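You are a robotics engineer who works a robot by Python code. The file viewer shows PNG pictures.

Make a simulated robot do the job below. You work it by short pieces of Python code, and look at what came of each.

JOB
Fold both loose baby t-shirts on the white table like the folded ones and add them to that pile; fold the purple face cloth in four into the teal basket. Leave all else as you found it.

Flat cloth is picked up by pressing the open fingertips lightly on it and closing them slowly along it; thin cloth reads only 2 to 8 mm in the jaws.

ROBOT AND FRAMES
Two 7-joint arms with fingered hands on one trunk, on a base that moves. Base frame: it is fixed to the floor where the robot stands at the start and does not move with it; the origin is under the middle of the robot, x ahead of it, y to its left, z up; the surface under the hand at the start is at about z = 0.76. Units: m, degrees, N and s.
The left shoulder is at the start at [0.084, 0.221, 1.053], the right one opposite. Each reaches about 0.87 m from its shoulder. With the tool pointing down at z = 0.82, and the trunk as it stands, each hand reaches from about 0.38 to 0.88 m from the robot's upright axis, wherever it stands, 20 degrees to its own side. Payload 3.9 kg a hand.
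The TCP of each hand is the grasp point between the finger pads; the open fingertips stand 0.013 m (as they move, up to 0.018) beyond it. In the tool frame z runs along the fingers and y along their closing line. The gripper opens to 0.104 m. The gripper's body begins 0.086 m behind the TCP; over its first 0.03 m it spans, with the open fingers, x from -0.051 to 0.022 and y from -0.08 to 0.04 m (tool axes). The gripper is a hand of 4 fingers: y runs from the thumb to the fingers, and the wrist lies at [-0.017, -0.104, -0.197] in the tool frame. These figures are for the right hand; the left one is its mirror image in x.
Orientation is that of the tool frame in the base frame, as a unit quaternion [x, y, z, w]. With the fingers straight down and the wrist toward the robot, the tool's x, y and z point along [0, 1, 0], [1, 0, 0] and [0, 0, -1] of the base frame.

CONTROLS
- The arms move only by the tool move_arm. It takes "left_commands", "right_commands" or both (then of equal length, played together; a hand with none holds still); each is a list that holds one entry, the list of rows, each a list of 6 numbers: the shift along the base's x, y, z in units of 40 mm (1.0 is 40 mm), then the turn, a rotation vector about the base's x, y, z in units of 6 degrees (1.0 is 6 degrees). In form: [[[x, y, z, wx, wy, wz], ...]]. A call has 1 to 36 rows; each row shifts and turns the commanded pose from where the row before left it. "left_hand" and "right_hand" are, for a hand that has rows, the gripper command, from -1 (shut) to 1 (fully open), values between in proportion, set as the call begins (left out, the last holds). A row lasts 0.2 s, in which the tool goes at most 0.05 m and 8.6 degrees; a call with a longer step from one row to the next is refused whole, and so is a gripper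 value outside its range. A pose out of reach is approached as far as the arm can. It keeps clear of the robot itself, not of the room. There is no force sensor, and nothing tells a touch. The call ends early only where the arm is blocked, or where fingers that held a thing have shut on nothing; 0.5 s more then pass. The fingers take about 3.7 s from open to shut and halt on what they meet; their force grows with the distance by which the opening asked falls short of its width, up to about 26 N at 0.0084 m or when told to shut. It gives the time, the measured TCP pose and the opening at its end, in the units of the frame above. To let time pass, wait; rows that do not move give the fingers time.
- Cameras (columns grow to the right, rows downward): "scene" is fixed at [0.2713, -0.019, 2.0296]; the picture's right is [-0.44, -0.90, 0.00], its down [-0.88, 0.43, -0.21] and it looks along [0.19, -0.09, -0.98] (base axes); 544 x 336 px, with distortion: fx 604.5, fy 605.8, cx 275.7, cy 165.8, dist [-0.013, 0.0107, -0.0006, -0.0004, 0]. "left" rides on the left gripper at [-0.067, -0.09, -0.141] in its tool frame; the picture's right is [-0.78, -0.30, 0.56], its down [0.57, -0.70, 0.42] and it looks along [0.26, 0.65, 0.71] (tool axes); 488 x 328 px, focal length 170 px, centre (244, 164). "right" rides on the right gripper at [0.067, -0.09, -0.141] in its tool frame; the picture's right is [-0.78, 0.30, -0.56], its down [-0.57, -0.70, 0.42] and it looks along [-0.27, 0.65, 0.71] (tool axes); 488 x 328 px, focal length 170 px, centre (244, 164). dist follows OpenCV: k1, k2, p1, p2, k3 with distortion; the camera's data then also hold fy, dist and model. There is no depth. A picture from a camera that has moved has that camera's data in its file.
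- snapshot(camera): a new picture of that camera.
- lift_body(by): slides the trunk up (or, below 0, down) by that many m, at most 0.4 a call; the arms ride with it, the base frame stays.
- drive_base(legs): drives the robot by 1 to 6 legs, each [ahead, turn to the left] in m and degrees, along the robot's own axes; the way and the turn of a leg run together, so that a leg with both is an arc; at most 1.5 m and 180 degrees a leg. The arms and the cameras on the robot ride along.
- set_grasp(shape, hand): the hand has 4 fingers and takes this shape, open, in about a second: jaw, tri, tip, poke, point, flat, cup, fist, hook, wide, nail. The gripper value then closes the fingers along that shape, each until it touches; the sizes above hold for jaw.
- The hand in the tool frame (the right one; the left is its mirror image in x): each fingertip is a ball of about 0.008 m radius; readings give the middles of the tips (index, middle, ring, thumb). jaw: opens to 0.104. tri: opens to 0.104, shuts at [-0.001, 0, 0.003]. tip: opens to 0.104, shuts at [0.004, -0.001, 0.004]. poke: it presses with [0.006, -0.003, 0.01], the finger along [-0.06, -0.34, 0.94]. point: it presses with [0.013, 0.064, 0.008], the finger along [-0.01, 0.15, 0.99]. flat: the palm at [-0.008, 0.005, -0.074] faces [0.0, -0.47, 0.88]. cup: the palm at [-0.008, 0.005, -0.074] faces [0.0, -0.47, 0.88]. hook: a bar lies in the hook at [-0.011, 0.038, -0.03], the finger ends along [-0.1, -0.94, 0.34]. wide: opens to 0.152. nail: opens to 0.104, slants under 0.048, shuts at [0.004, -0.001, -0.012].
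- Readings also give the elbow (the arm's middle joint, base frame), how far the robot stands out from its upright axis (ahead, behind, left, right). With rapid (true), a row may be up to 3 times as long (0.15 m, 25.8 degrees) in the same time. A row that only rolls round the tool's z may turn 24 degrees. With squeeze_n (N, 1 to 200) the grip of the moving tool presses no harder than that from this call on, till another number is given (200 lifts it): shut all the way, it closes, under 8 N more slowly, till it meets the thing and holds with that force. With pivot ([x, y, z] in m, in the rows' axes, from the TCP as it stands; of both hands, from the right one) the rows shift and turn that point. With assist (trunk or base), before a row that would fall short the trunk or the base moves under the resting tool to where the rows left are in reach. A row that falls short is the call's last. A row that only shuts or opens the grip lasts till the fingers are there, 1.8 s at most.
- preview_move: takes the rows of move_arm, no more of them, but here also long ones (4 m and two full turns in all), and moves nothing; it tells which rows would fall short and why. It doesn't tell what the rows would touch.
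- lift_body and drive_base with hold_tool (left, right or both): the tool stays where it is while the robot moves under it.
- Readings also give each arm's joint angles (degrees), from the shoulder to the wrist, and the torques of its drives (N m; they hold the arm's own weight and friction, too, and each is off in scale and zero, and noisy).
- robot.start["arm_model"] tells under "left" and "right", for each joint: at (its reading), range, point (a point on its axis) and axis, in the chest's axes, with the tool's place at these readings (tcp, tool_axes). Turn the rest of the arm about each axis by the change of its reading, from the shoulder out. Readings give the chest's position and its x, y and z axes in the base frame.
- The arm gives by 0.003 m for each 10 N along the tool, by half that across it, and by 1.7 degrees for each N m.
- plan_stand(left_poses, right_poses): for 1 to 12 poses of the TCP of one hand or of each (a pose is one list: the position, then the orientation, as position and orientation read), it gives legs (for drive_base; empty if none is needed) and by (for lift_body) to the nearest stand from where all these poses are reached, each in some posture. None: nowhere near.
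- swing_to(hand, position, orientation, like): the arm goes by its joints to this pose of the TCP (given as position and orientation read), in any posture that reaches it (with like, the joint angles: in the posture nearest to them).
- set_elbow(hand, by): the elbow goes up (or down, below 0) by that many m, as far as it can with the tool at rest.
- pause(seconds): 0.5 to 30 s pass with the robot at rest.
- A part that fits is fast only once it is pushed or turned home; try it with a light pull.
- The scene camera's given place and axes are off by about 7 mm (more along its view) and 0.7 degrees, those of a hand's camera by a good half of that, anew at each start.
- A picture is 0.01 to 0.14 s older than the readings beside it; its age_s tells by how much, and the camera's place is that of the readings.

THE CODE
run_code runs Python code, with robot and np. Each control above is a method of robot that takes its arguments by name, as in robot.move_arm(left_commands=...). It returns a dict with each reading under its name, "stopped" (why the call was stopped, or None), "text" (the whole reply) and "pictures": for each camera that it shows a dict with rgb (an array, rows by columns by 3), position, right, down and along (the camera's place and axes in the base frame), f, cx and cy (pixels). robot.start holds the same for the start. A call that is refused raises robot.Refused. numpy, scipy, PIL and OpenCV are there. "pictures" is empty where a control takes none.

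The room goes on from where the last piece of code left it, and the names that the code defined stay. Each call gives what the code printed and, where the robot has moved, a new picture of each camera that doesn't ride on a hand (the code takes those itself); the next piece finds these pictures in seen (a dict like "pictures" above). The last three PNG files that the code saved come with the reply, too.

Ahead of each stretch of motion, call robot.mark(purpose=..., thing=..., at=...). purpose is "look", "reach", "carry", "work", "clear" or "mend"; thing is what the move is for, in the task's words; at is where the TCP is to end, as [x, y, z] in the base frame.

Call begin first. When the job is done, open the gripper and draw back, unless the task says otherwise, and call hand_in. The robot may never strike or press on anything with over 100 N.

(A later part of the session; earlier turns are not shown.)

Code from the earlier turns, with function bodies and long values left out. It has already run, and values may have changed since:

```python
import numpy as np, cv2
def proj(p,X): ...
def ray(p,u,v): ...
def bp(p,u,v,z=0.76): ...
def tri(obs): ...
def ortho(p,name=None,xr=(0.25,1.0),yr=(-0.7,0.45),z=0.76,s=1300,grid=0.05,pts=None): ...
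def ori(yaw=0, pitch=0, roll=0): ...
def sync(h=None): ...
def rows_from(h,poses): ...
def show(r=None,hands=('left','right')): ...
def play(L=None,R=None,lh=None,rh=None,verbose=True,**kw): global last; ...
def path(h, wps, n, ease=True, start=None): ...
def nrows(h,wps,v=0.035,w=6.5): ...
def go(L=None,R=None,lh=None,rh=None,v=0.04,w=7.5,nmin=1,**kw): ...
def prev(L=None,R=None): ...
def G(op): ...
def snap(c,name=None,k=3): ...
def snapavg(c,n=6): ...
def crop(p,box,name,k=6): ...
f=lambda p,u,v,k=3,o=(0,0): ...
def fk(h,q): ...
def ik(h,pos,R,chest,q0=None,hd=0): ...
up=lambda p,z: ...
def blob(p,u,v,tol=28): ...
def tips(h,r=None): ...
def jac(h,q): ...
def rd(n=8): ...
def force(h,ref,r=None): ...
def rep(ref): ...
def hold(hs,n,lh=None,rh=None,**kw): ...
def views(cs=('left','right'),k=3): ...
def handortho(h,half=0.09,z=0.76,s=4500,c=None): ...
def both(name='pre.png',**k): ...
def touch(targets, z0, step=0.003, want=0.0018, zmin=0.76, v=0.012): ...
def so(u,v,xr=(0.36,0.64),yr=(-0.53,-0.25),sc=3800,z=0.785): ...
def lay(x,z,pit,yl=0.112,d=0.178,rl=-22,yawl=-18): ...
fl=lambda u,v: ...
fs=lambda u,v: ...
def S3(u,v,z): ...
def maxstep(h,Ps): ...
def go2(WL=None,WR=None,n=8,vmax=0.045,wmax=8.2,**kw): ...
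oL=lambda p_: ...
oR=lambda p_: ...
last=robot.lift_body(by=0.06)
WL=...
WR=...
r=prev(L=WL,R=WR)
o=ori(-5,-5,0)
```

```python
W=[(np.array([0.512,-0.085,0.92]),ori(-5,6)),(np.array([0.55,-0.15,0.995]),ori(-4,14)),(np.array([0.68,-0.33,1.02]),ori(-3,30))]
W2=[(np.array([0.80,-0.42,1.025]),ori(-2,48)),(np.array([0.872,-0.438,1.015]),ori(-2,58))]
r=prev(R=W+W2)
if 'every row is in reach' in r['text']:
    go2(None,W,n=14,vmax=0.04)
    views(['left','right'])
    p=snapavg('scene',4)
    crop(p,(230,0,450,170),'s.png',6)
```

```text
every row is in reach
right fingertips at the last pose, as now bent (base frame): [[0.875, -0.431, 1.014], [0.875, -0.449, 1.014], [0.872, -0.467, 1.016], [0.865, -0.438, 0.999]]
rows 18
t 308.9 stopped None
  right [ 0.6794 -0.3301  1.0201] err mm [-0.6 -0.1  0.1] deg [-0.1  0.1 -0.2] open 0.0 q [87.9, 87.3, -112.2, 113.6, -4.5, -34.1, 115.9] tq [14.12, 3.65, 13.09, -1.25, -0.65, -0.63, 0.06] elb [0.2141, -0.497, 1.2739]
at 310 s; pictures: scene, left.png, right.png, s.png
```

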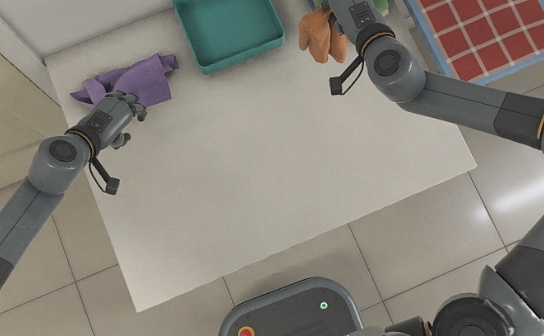

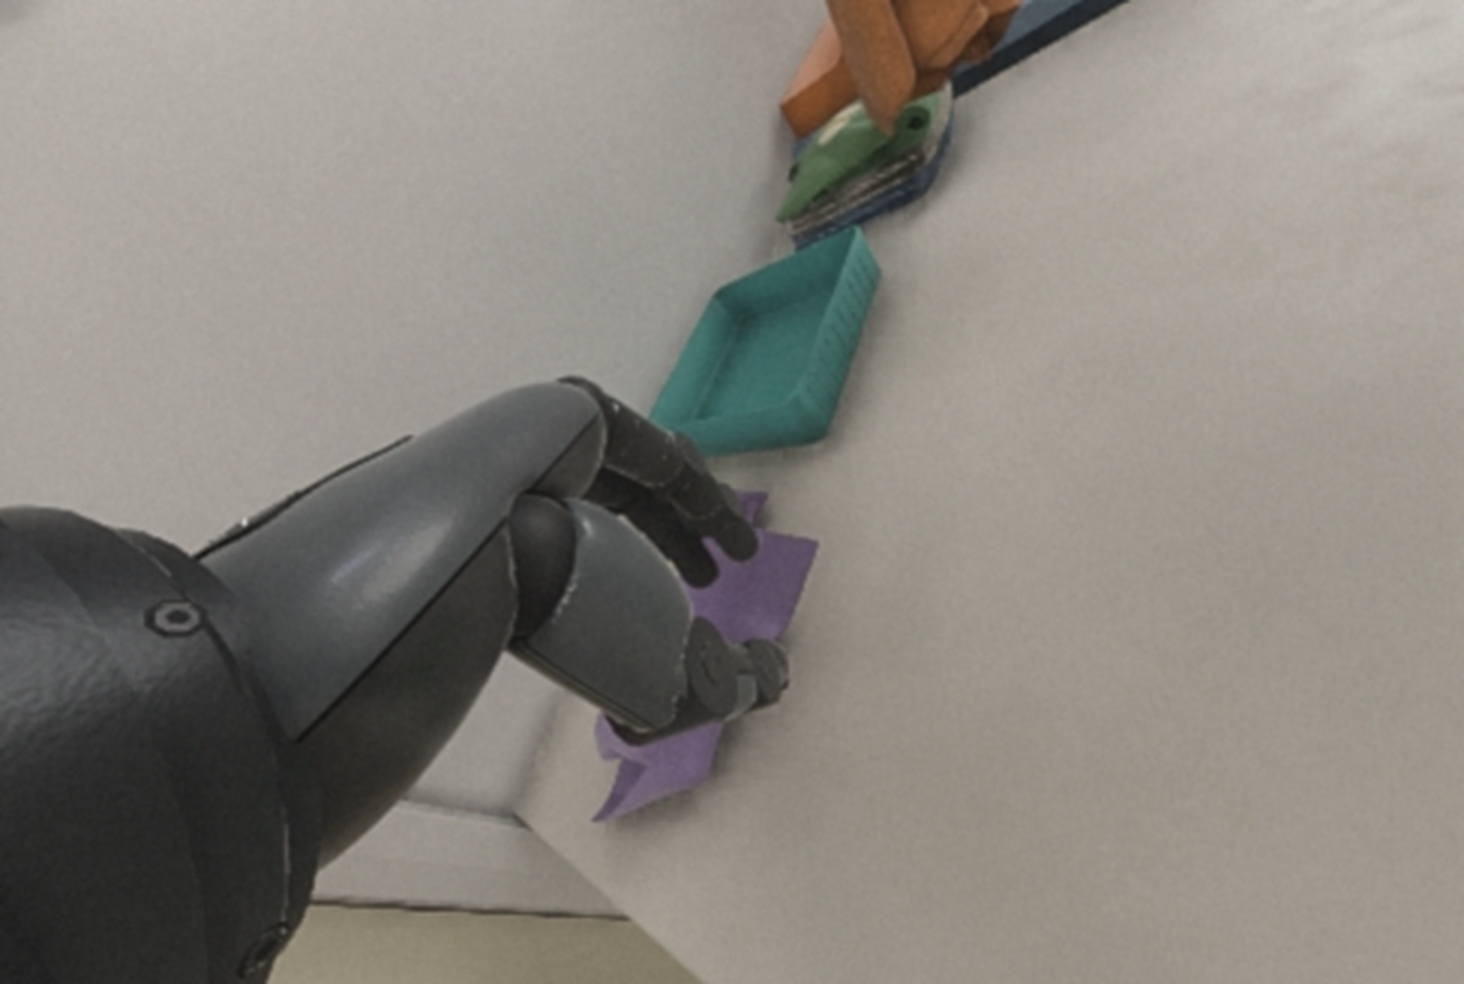

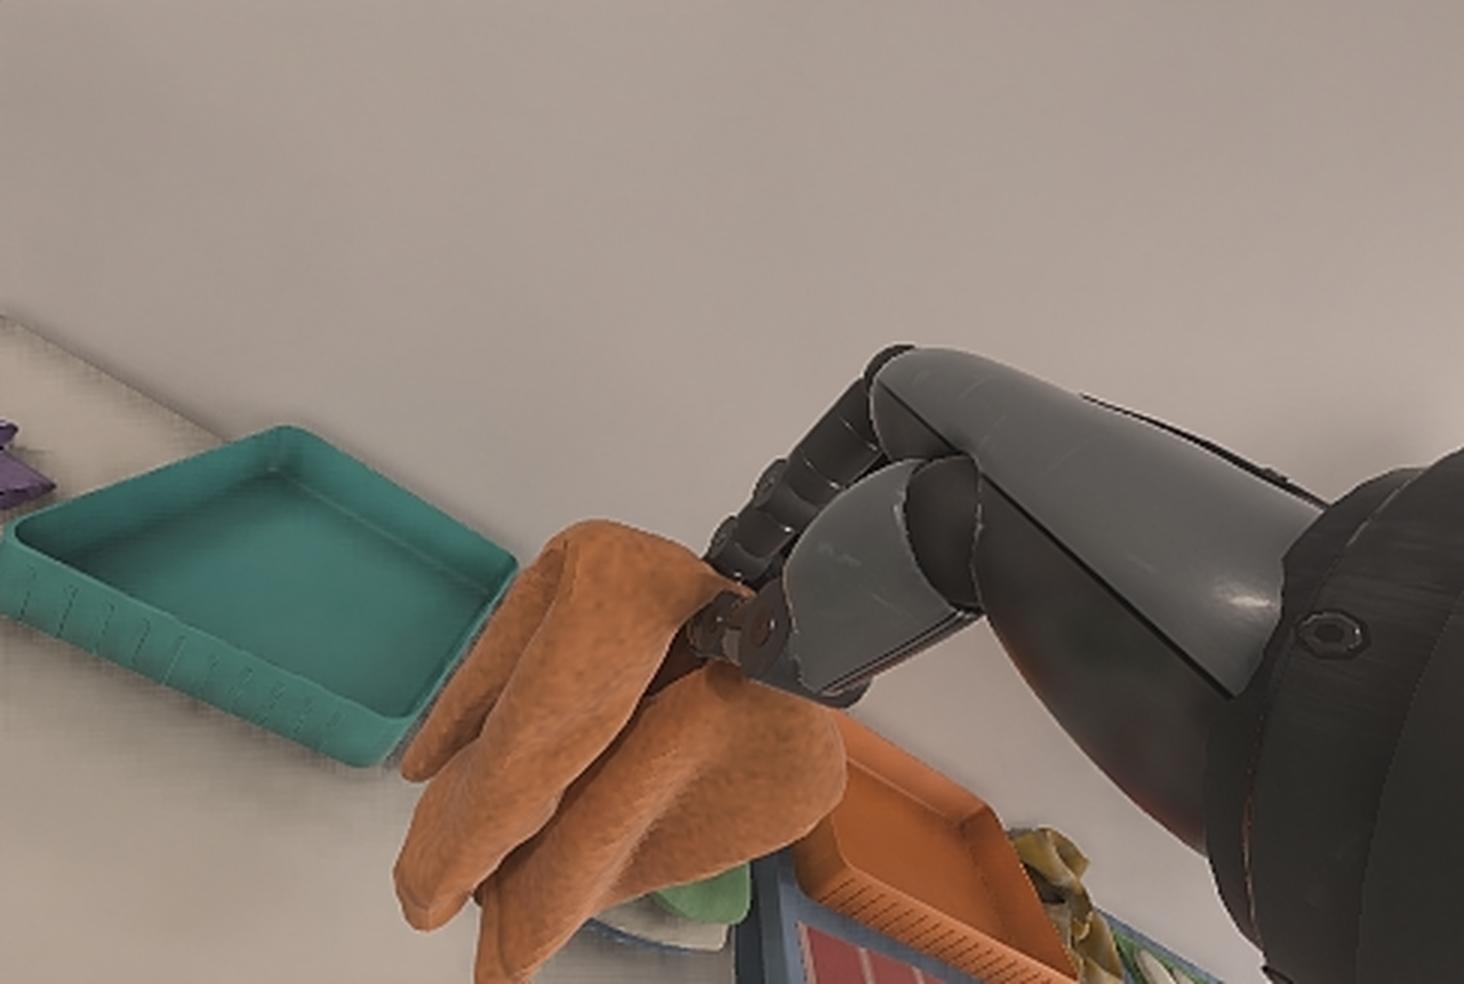

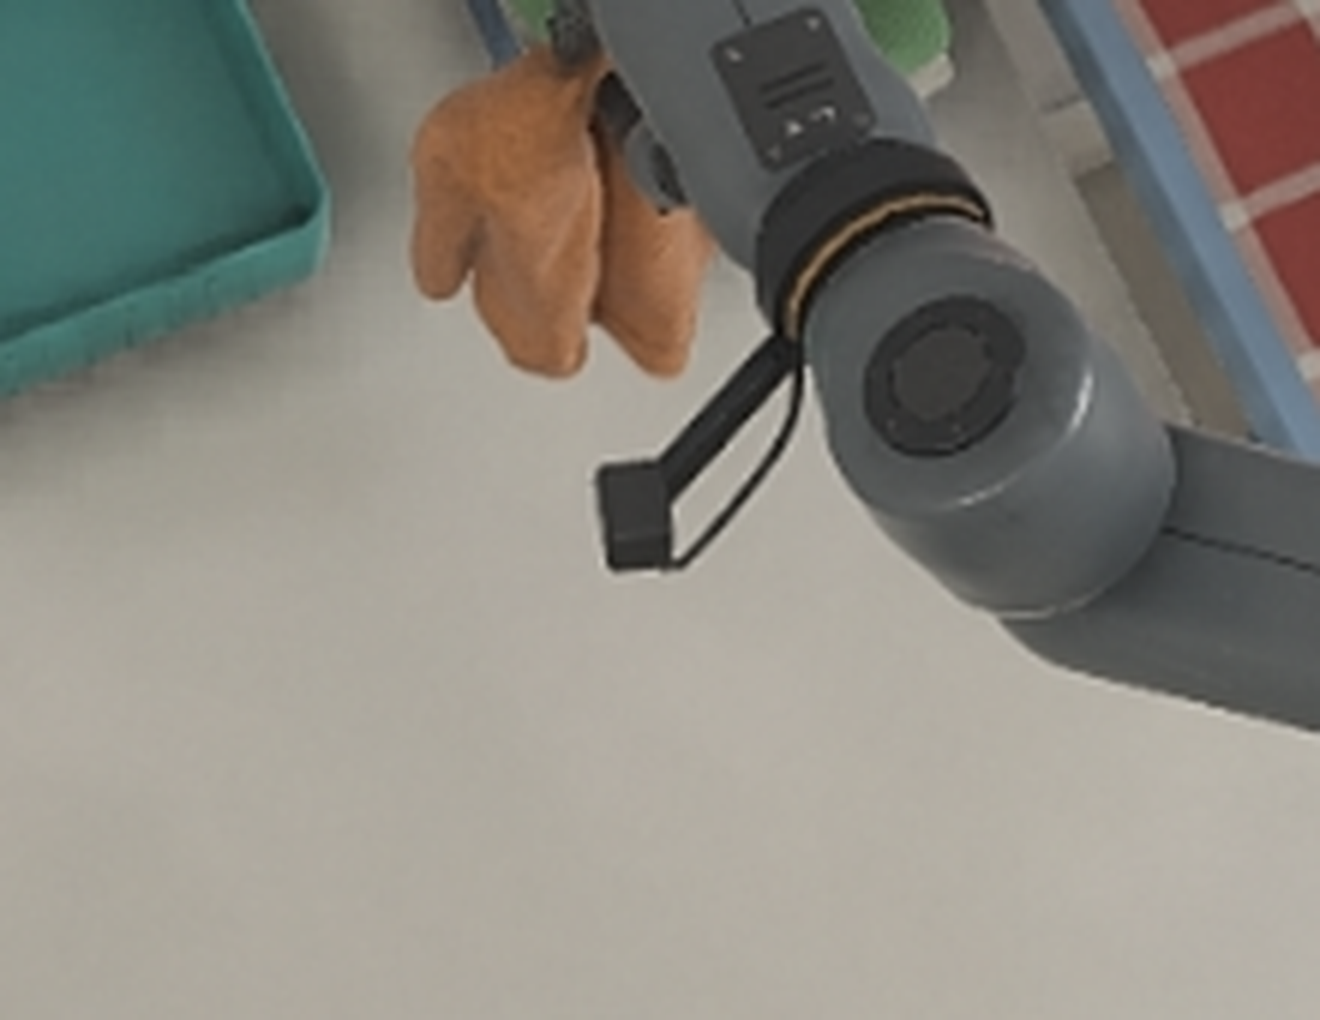

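```python
robot.mark(purpose='look',thing='orange baby t-shirt',at=[0.69,0.02,0.885])
go2([(np.array([0.69,0.02,0.885]),ori(-58,34,0))],None,n=5)
pl=snapavg('left',8)
views(['left'])
u=np.array(proj(pl,np.array([0.67,-0.33,0.93]))).ravel()[:2]; print(u)
crop(pl,(int(u[0])-60,max(0,int(u[1])-55),int(u[0])+60,int(u[1])+65),'l.png',9)
```

```text
rows 5
t 311.9 stopped None
  left [0.6904 0.0199 0.8853] err mm [ 0.4 -0.1  0.3] deg [0.4 0.1 0.1] open 0.0301 q [41.1, 56.3, -65.8, 86.2, -9.2, 13.7, 71.8] tq [14.22, 6.58, 8.36, 1.94, 0.13, 0.24, -0.08] elb [0.3311, 0.3949, 1.0789]
[309.87419208  68.35375813]
at 312 s; pictures: scene, left.png, l.png
```

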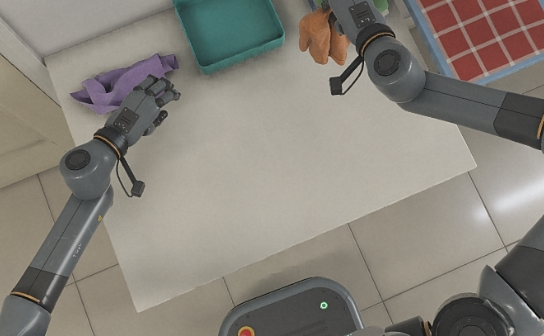

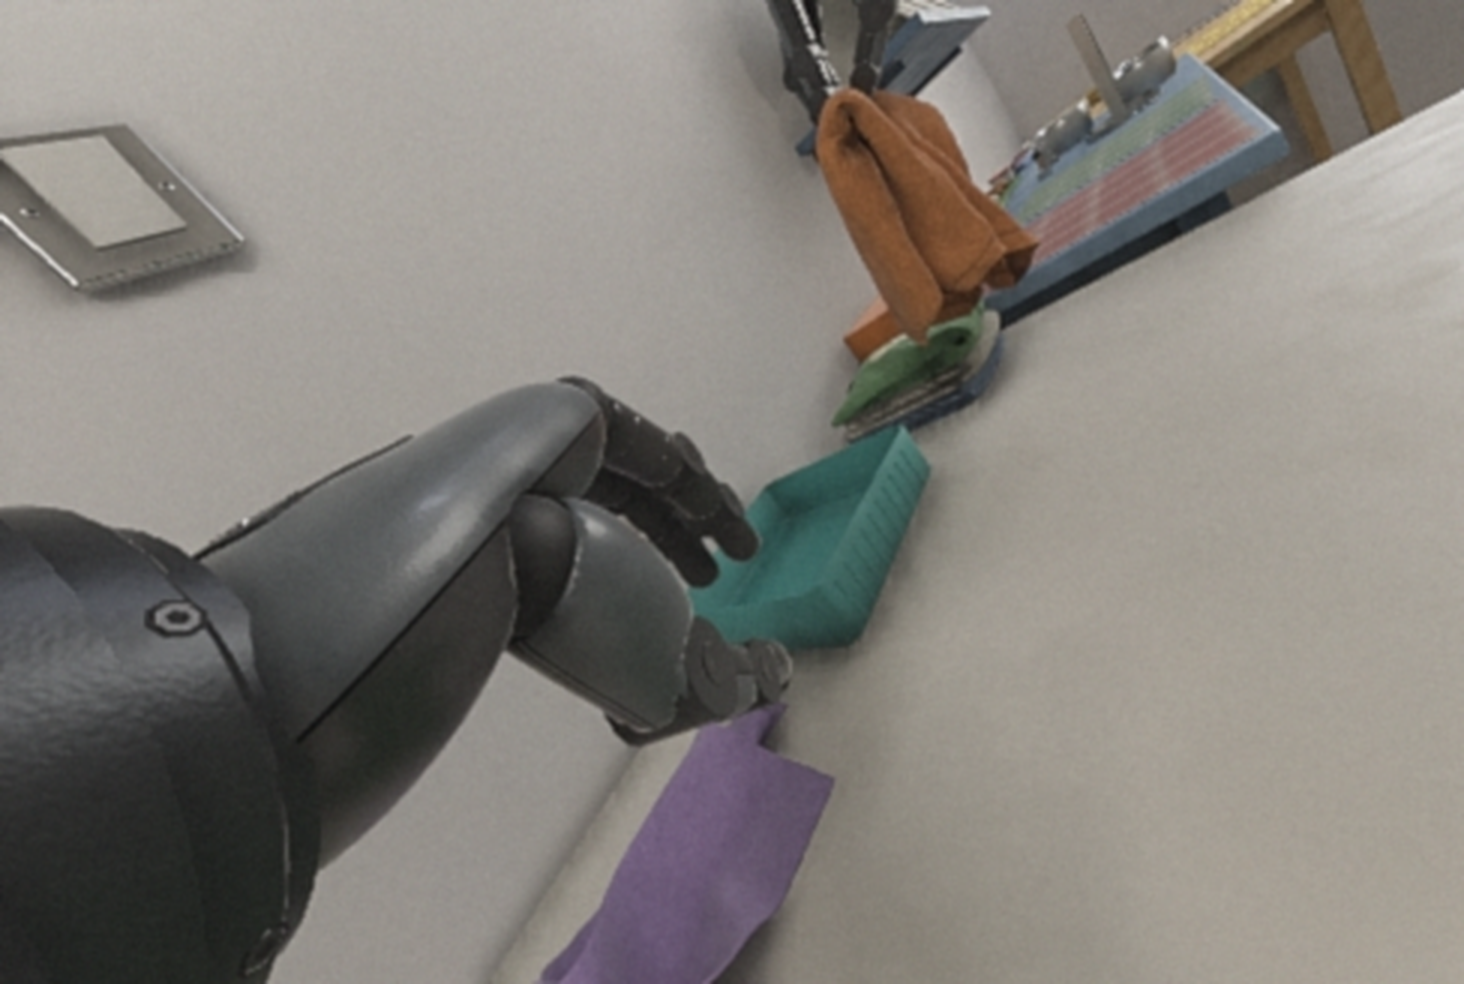

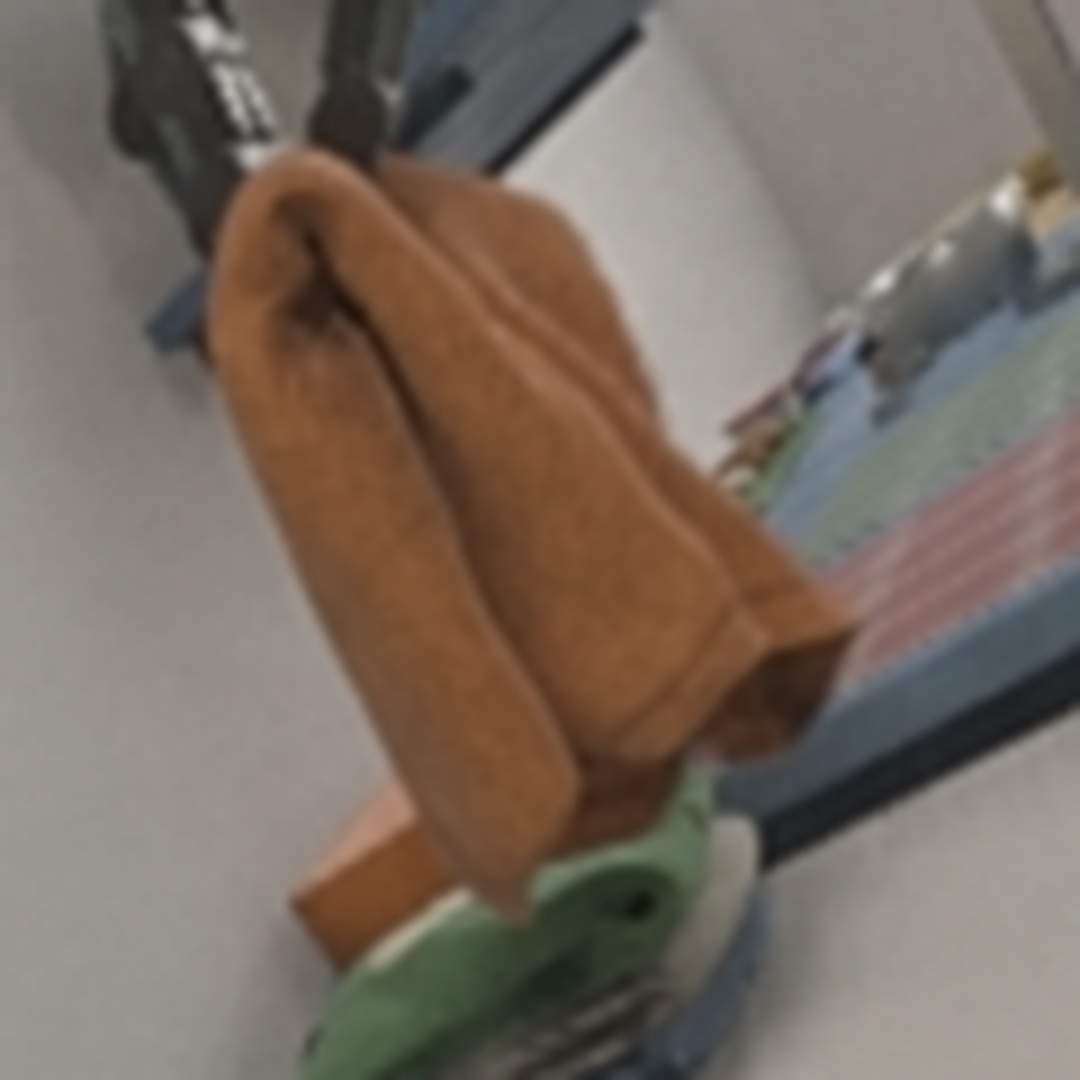

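```python
robot.mark(purpose='carry',thing='orange baby t-shirt',at=[0.718,-0.436,0.858])
W2=[(np.array([0.785,-0.41,1.03]),ori(-2,44)),(np.array([0.862,-0.438,1.018]),ori(-2,54))]
go2(None,W2,n=11,vmax=0.035)
pl=snapavg('left',8)
u=np.array(proj(pl,np.array([0.82,-0.44,0.89]))).ravel()[:2]; print(u)
crop(pl,(int(u[0])-55,max(0,int(u[1])-50),int(u[0])+55,int(u[1])+50),'l.png',11)
views(['right'])
```

```text
rows 11
t 316.0 stopped None
  right [ 0.8619 -0.4381  1.018 ] err mm [-0.1 -0.1  0. ] deg [ 0.1  0.2 -0. ] open 0.0 q [42.8, 24.8, 1.8, 43.1, -55.7, 10.9, 77.1] tq [20.09, 8.58, 3.27, 10.06, 0.2, 0.29, 0.07] elb [0.3131, -0.3479, 1.0269]
[282.91253249 102.80287019]
at 317 s; pictures: scene, l.png, right.png
```

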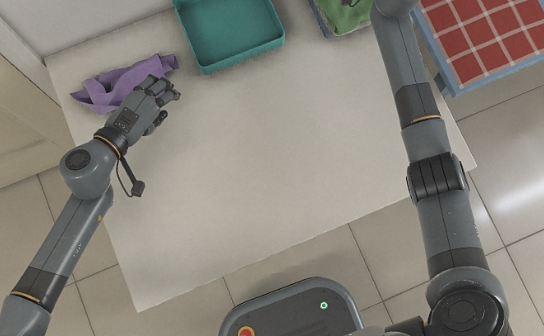

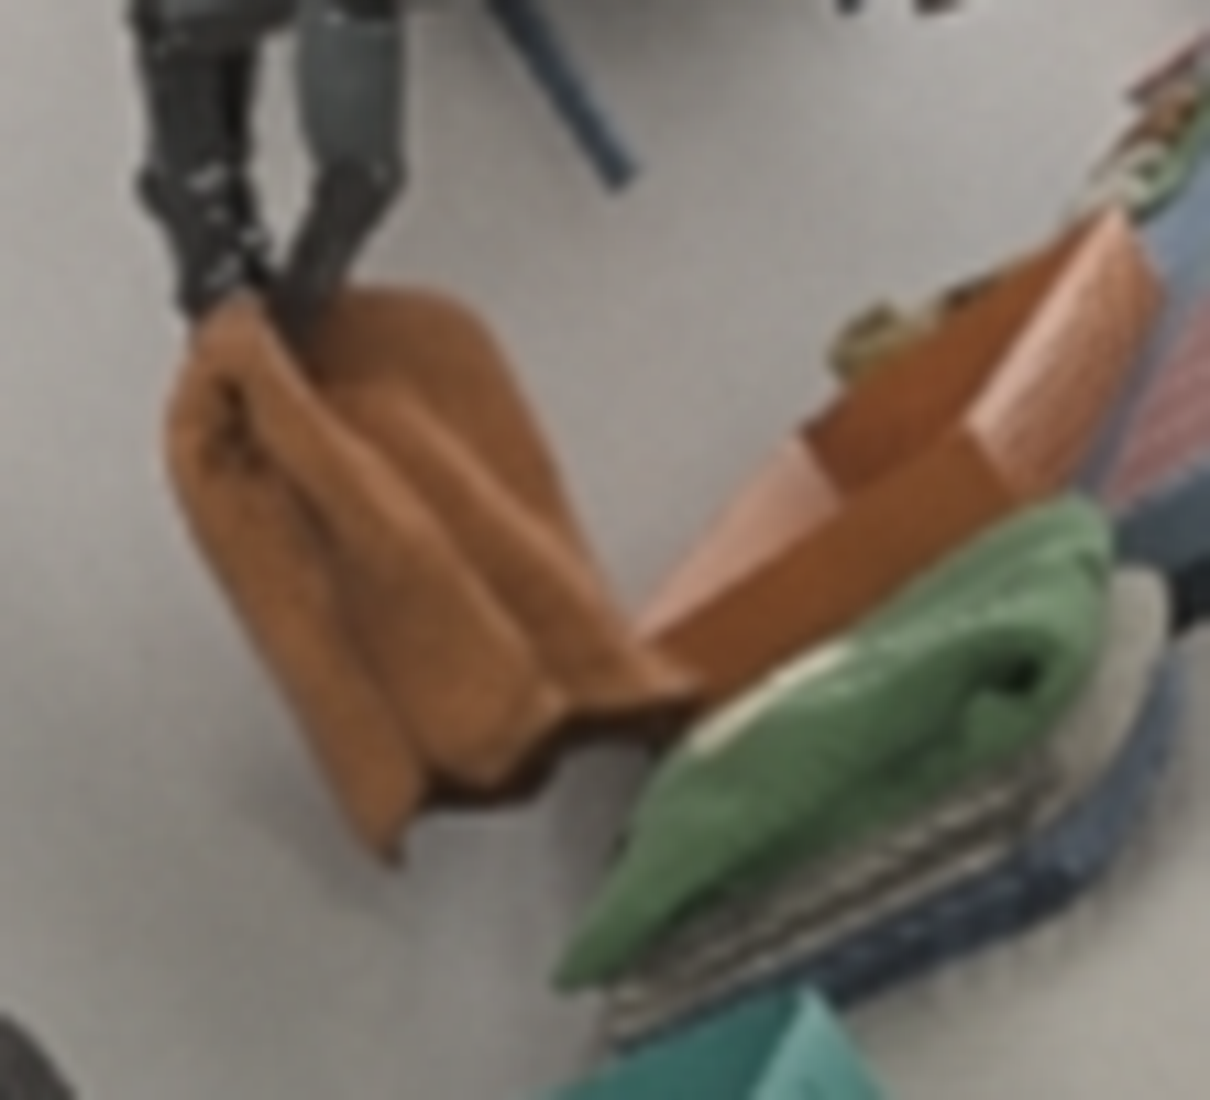

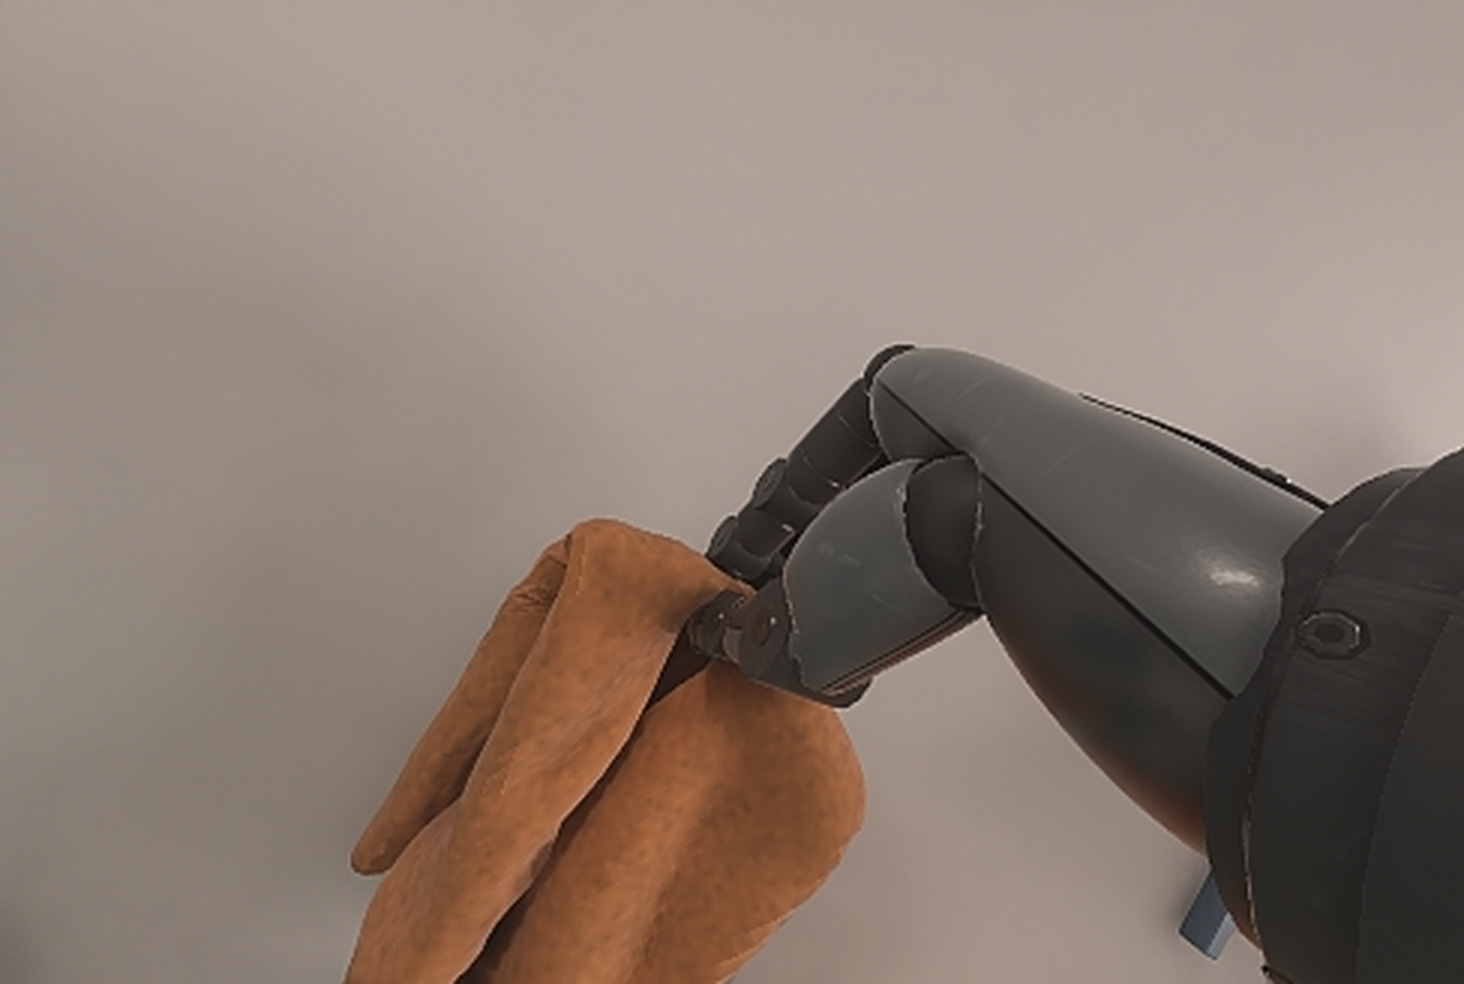

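```python
def bpy(p_,u,v,y):
    a=bp(p_,u,v,0.0); c=np.array(p_['position']); d=a-c
    # direction sign may flip for rays above the horizon
    d=np.array(p_['along'])+np.array(p_['right'])*(u-p_['cx'])/p_['f']+np.array(p_['down'])*(v-p_['cy'])/p_['f']
    return c+d*(y-c[1])/d[1]
ox,oy=227,52
for nm,uv,y in [('collar tip',(395,865),-0.40),('front L edge top',(170,420),-0.385),('hem L corner',(480,785),-0.40),('L lobe',(565,705),-0.43),('R lobe',(700,685),-0.46),('green farL',(560,985),-0.385),('green top print',(770,700),-0.44),('green top near',(1075,495),-0.48),('green near L',(1050,720),-0.38),('pile far L',(615,1050),-0.37),('pile near L',(1090,890),-0.37),('finger',(215,320),-0.43),('green far edge',(635,810),-0.44)]:
    print(nm,np.round(bpy(pl,ox+uv[0]/11,oy+uv[1]/11,y),3))
```

```text
collar tip [ 0.924 -0.4    0.854]
front L edge top [ 0.88  -0.385  1.005]
hem L corner [ 0.879 -0.4    0.861]
L lobe [ 0.856 -0.43   0.863]
R lobe [ 0.831 -0.46   0.839]
green farL [ 0.89  -0.385  0.795]
green top print [ 0.805 -0.44   0.828]
green top near [ 0.717 -0.48   0.824]
green near L [ 0.721 -0.38   0.799]
pile far L [ 0.878 -0.37   0.772]
pile near L [ 0.732 -0.37   0.756]
finger [ 0.876 -0.43   1.021]
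green far edge [ 0.863 -0.44   0.819]
at 317 s; pictures: none, as the robot has not moved
```

```python
W3=[(np.array([0.832,-0.438,0.990]),ori(-2,54)),(np.array([0.799,-0.437,0.958]),ori(-2,56)),(np.array([0.764,-0.436,0.926]),ori(-2,56)),(np.array([0.736,-0.435,0.890]),ori(-2,52)),(np.array([0.718,-0.434,0.862]),ori(-2,48))]
r=prev(R=W3)
if 'every row is in reach' in r['text']:
    go2(None,W3,n=16)
    pl=snapavg('left',8)
    crop(pl,(245,70,355,160),'l.png',11)
    views(['right'])
    p=snapavg('scene',4)
    crop(p,(280,0,440,100),'s.png',8)
```

```text
every row is in reach
right fingertips at the last pose, as now bent (base frame): [[0.722, -0.427, 0.86], [0.722, -0.445, 0.86], [0.718, -0.463, 0.862], [0.709, -0.435, 0.848]]
rows 16
t 321.5 stopped None
  right [ 0.7182 -0.4338  0.8618] err mm [ 0.2  0.2 -0.2] deg [-0.2  0.  -0.1] open 0.0 q [11.8, 18.9, 6.1, 67.9, -59.5, 12.4, 75.6] tq [13.18, 6.41, 3.73, 9.75, 0.12, 0.25, 0.01] elb [0.1759, -0.337, 0.9311]
at 323 s; pictures: scene, l.png, right.png, s.png
```

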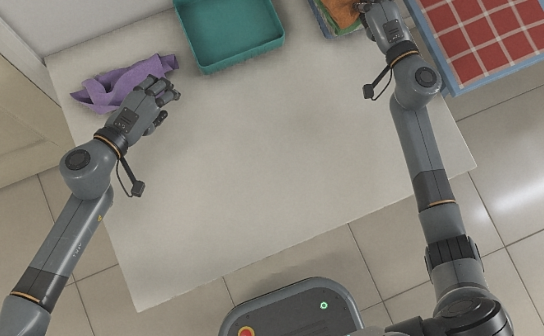

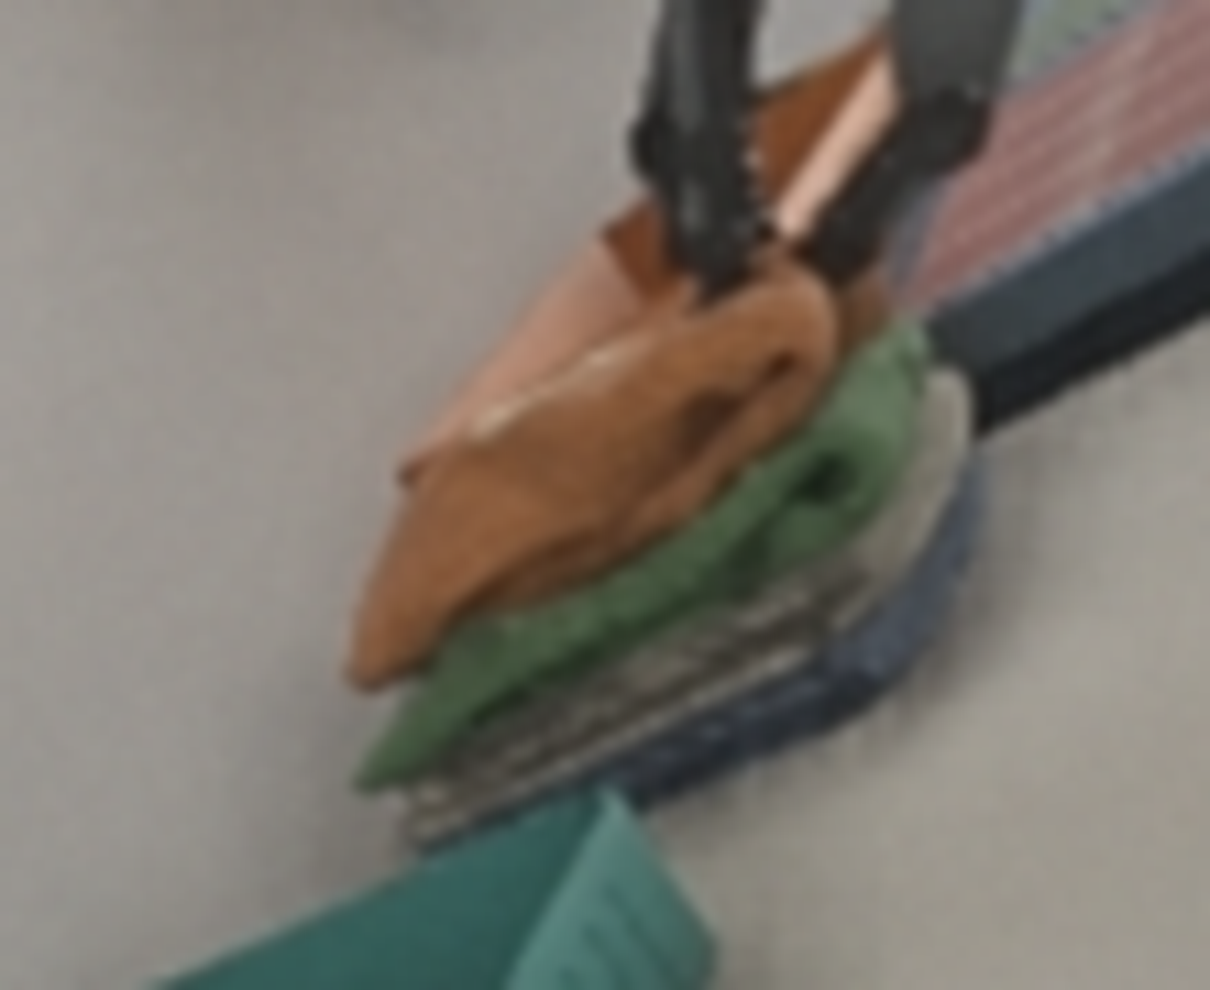

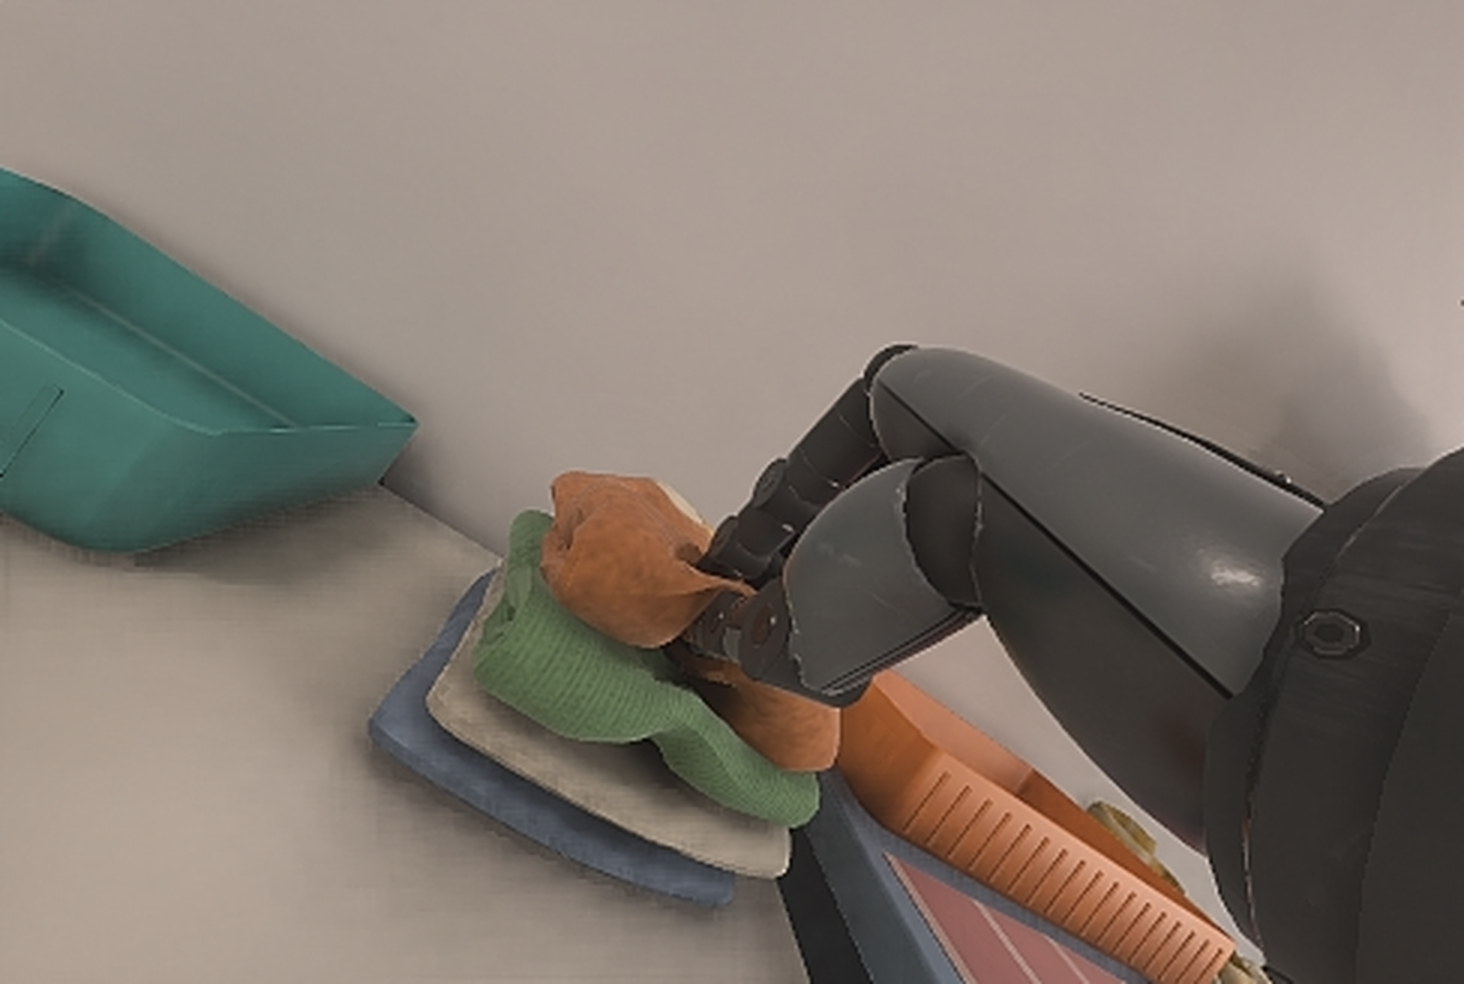

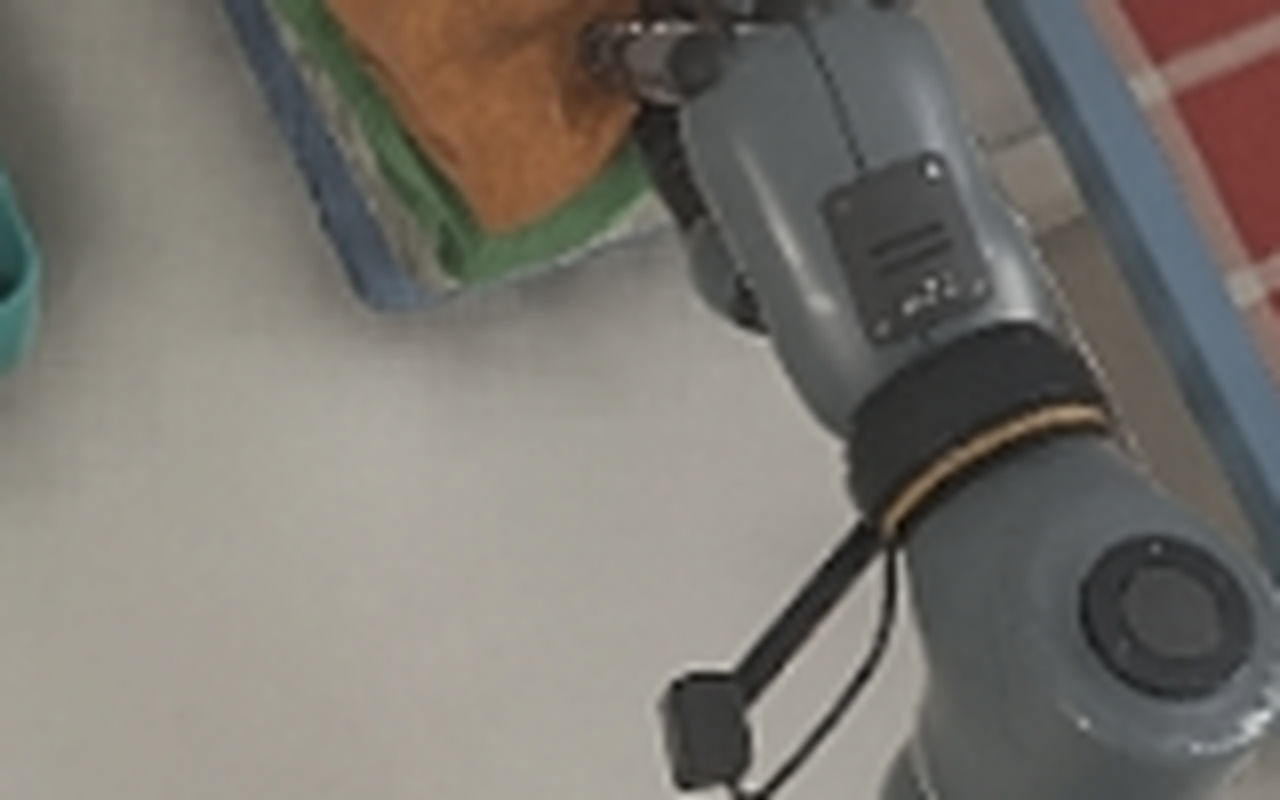

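```python
pr=snapavg('right',6)
for nm,uv,y in [('o far L',(365,685),-0.385),('o top',(545,385),-0.44),('o near L',(835,330),-0.385),('g far L',(360,785),-0.385),('g near L',(850,520),-0.38),('g near top',(910,330),-0.48)]:
    print(nm,np.round(bpy(pl,245+uv[0]/11,70+uv[1]/11,y),3))
print('o near L',tri([f(pl,828,345,11,(245,70)),f(p,500,228,8,(280,0))]))
print('g near L',tri([f(pl,850,520,11,(245,70)),f(p,460,280,8,(280,0))]))
for nm,uv in [('o L',(543,570)),('o R',(838,755)),('g L',(474,660)),('g R',(818,805)),('beige L',(427,705)),('beige R',(788,870)),('blue L',(368,730)),('blue R',(730,900))]:
    d=np.array(pr['along'])+np.array(pr['right'])*(uv[0]/3-pr['cx'])/pr['f']+np.array(pr['down'])*(uv[1]/3-pr['cy'])/pr['f']; c=np.array(pr['position'])
    print(nm,np.round(c+d*(0.715-c[0])/d[0],3))
```

```text
o far L [ 0.867 -0.385  0.824]
o top [ 0.792 -0.44   0.863]
o near L [ 0.702 -0.385  0.843]
g far L [ 0.89  -0.385  0.796]
g near L [ 0.721 -0.38   0.8  ]
g near top [ 0.714 -0.48   0.811]
o near L (array([ 0.70386577, -0.38471095,  0.84251553]), [array([ 0.5, -0.2]), array([-0.4, -0.5])])
g near L (array([ 0.71516035, -0.38008722,  0.80055207]), [array([ 2.3, -0.8]), array([-1.7, -2.2])])
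o L [ 0.715 -0.376  0.836]
o R [ 0.715 -0.508  0.834]
g L [ 0.715 -0.376  0.802]
g R [ 0.715 -0.515  0.813]
beige L [ 0.715 -0.373  0.783]
beige R [ 0.715 -0.522  0.785]
blue L [ 0.715 -0.363  0.768]
blue R [ 0.715 -0.508  0.764]
at 327 s; pictures: none, as the robot has not moved
```

```python
go2(None,[(np.array([0.723,-0.437,0.853]),ori(-2,46))],n=3)
robot.mark(purpose='clear',thing='orange baby t-shirt',at=[0.66,-0.43,0.875])
Rp=path('right',[(np.array([0.722,-0.437,0.855]),ori(-2,46))],6,ease=False)
play(R=Rp,rh=G(0.034))
views(['right'])
go2(None,[(np.array([0.70,-0.437,0.857]),ori(-2,46)),(np.array([0.672,-0.435,0.868]),ori(-2,42)),(np.array([0.645,-0.42,0.90]),ori(0,30))],n=7)
pl=snapavg('left',8)
crop(pl,(245,70,355,160),'l.png',11)
pr=snapavg('right',6)
crop(pr,(100,120,330,328),'r.png',5)
```

```text
rows 3
t 327.9 stopped None
  right [ 0.723  -0.4362  0.8532] err mm [0.  0.8 0.2] deg [ 0.  -0.3 -0.1] open 0.0 q [13.0, 20.5, 4.4, 65.5, -59.4, 11.8, 77.5] tq [13.78, 7.42, 4.18, 9.47, 0.26, 0.28, 0.05] elb [0.1811, -0.3429, 0.9361]
t 329.9 stopped None
  right [ 0.7218 -0.4368  0.8552] err mm [-0.2  0.2  0.2] deg [ 0.  -0.3 -0.1] open 0.0349 q [12.7, 21.0, 4.0, 66.0, -59.5, 11.5, 78.2] tq [13.6, 6.77, 4.76, 9.2, 0.27, 0.42, 0.02] elb [0.18, -0.3463, 0.9359]
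rows 7
t 331.8 stopped None
  right [ 0.6443 -0.42    0.8994] err mm [-0.7  0.  -0.6] deg [-0.1  0.  -0.2] open 0.0347 q [18.3, 79.7, -47.9, 97.4, -29.3, -16.1, 112.2] tq [12.26, 11.92, 13.3, 1.44, 0.12, -0.36, 0.01] elb [0.141, -0.5172, 1.133]
at 332 s; pictures: scene, right.png, l.png, r.png
```

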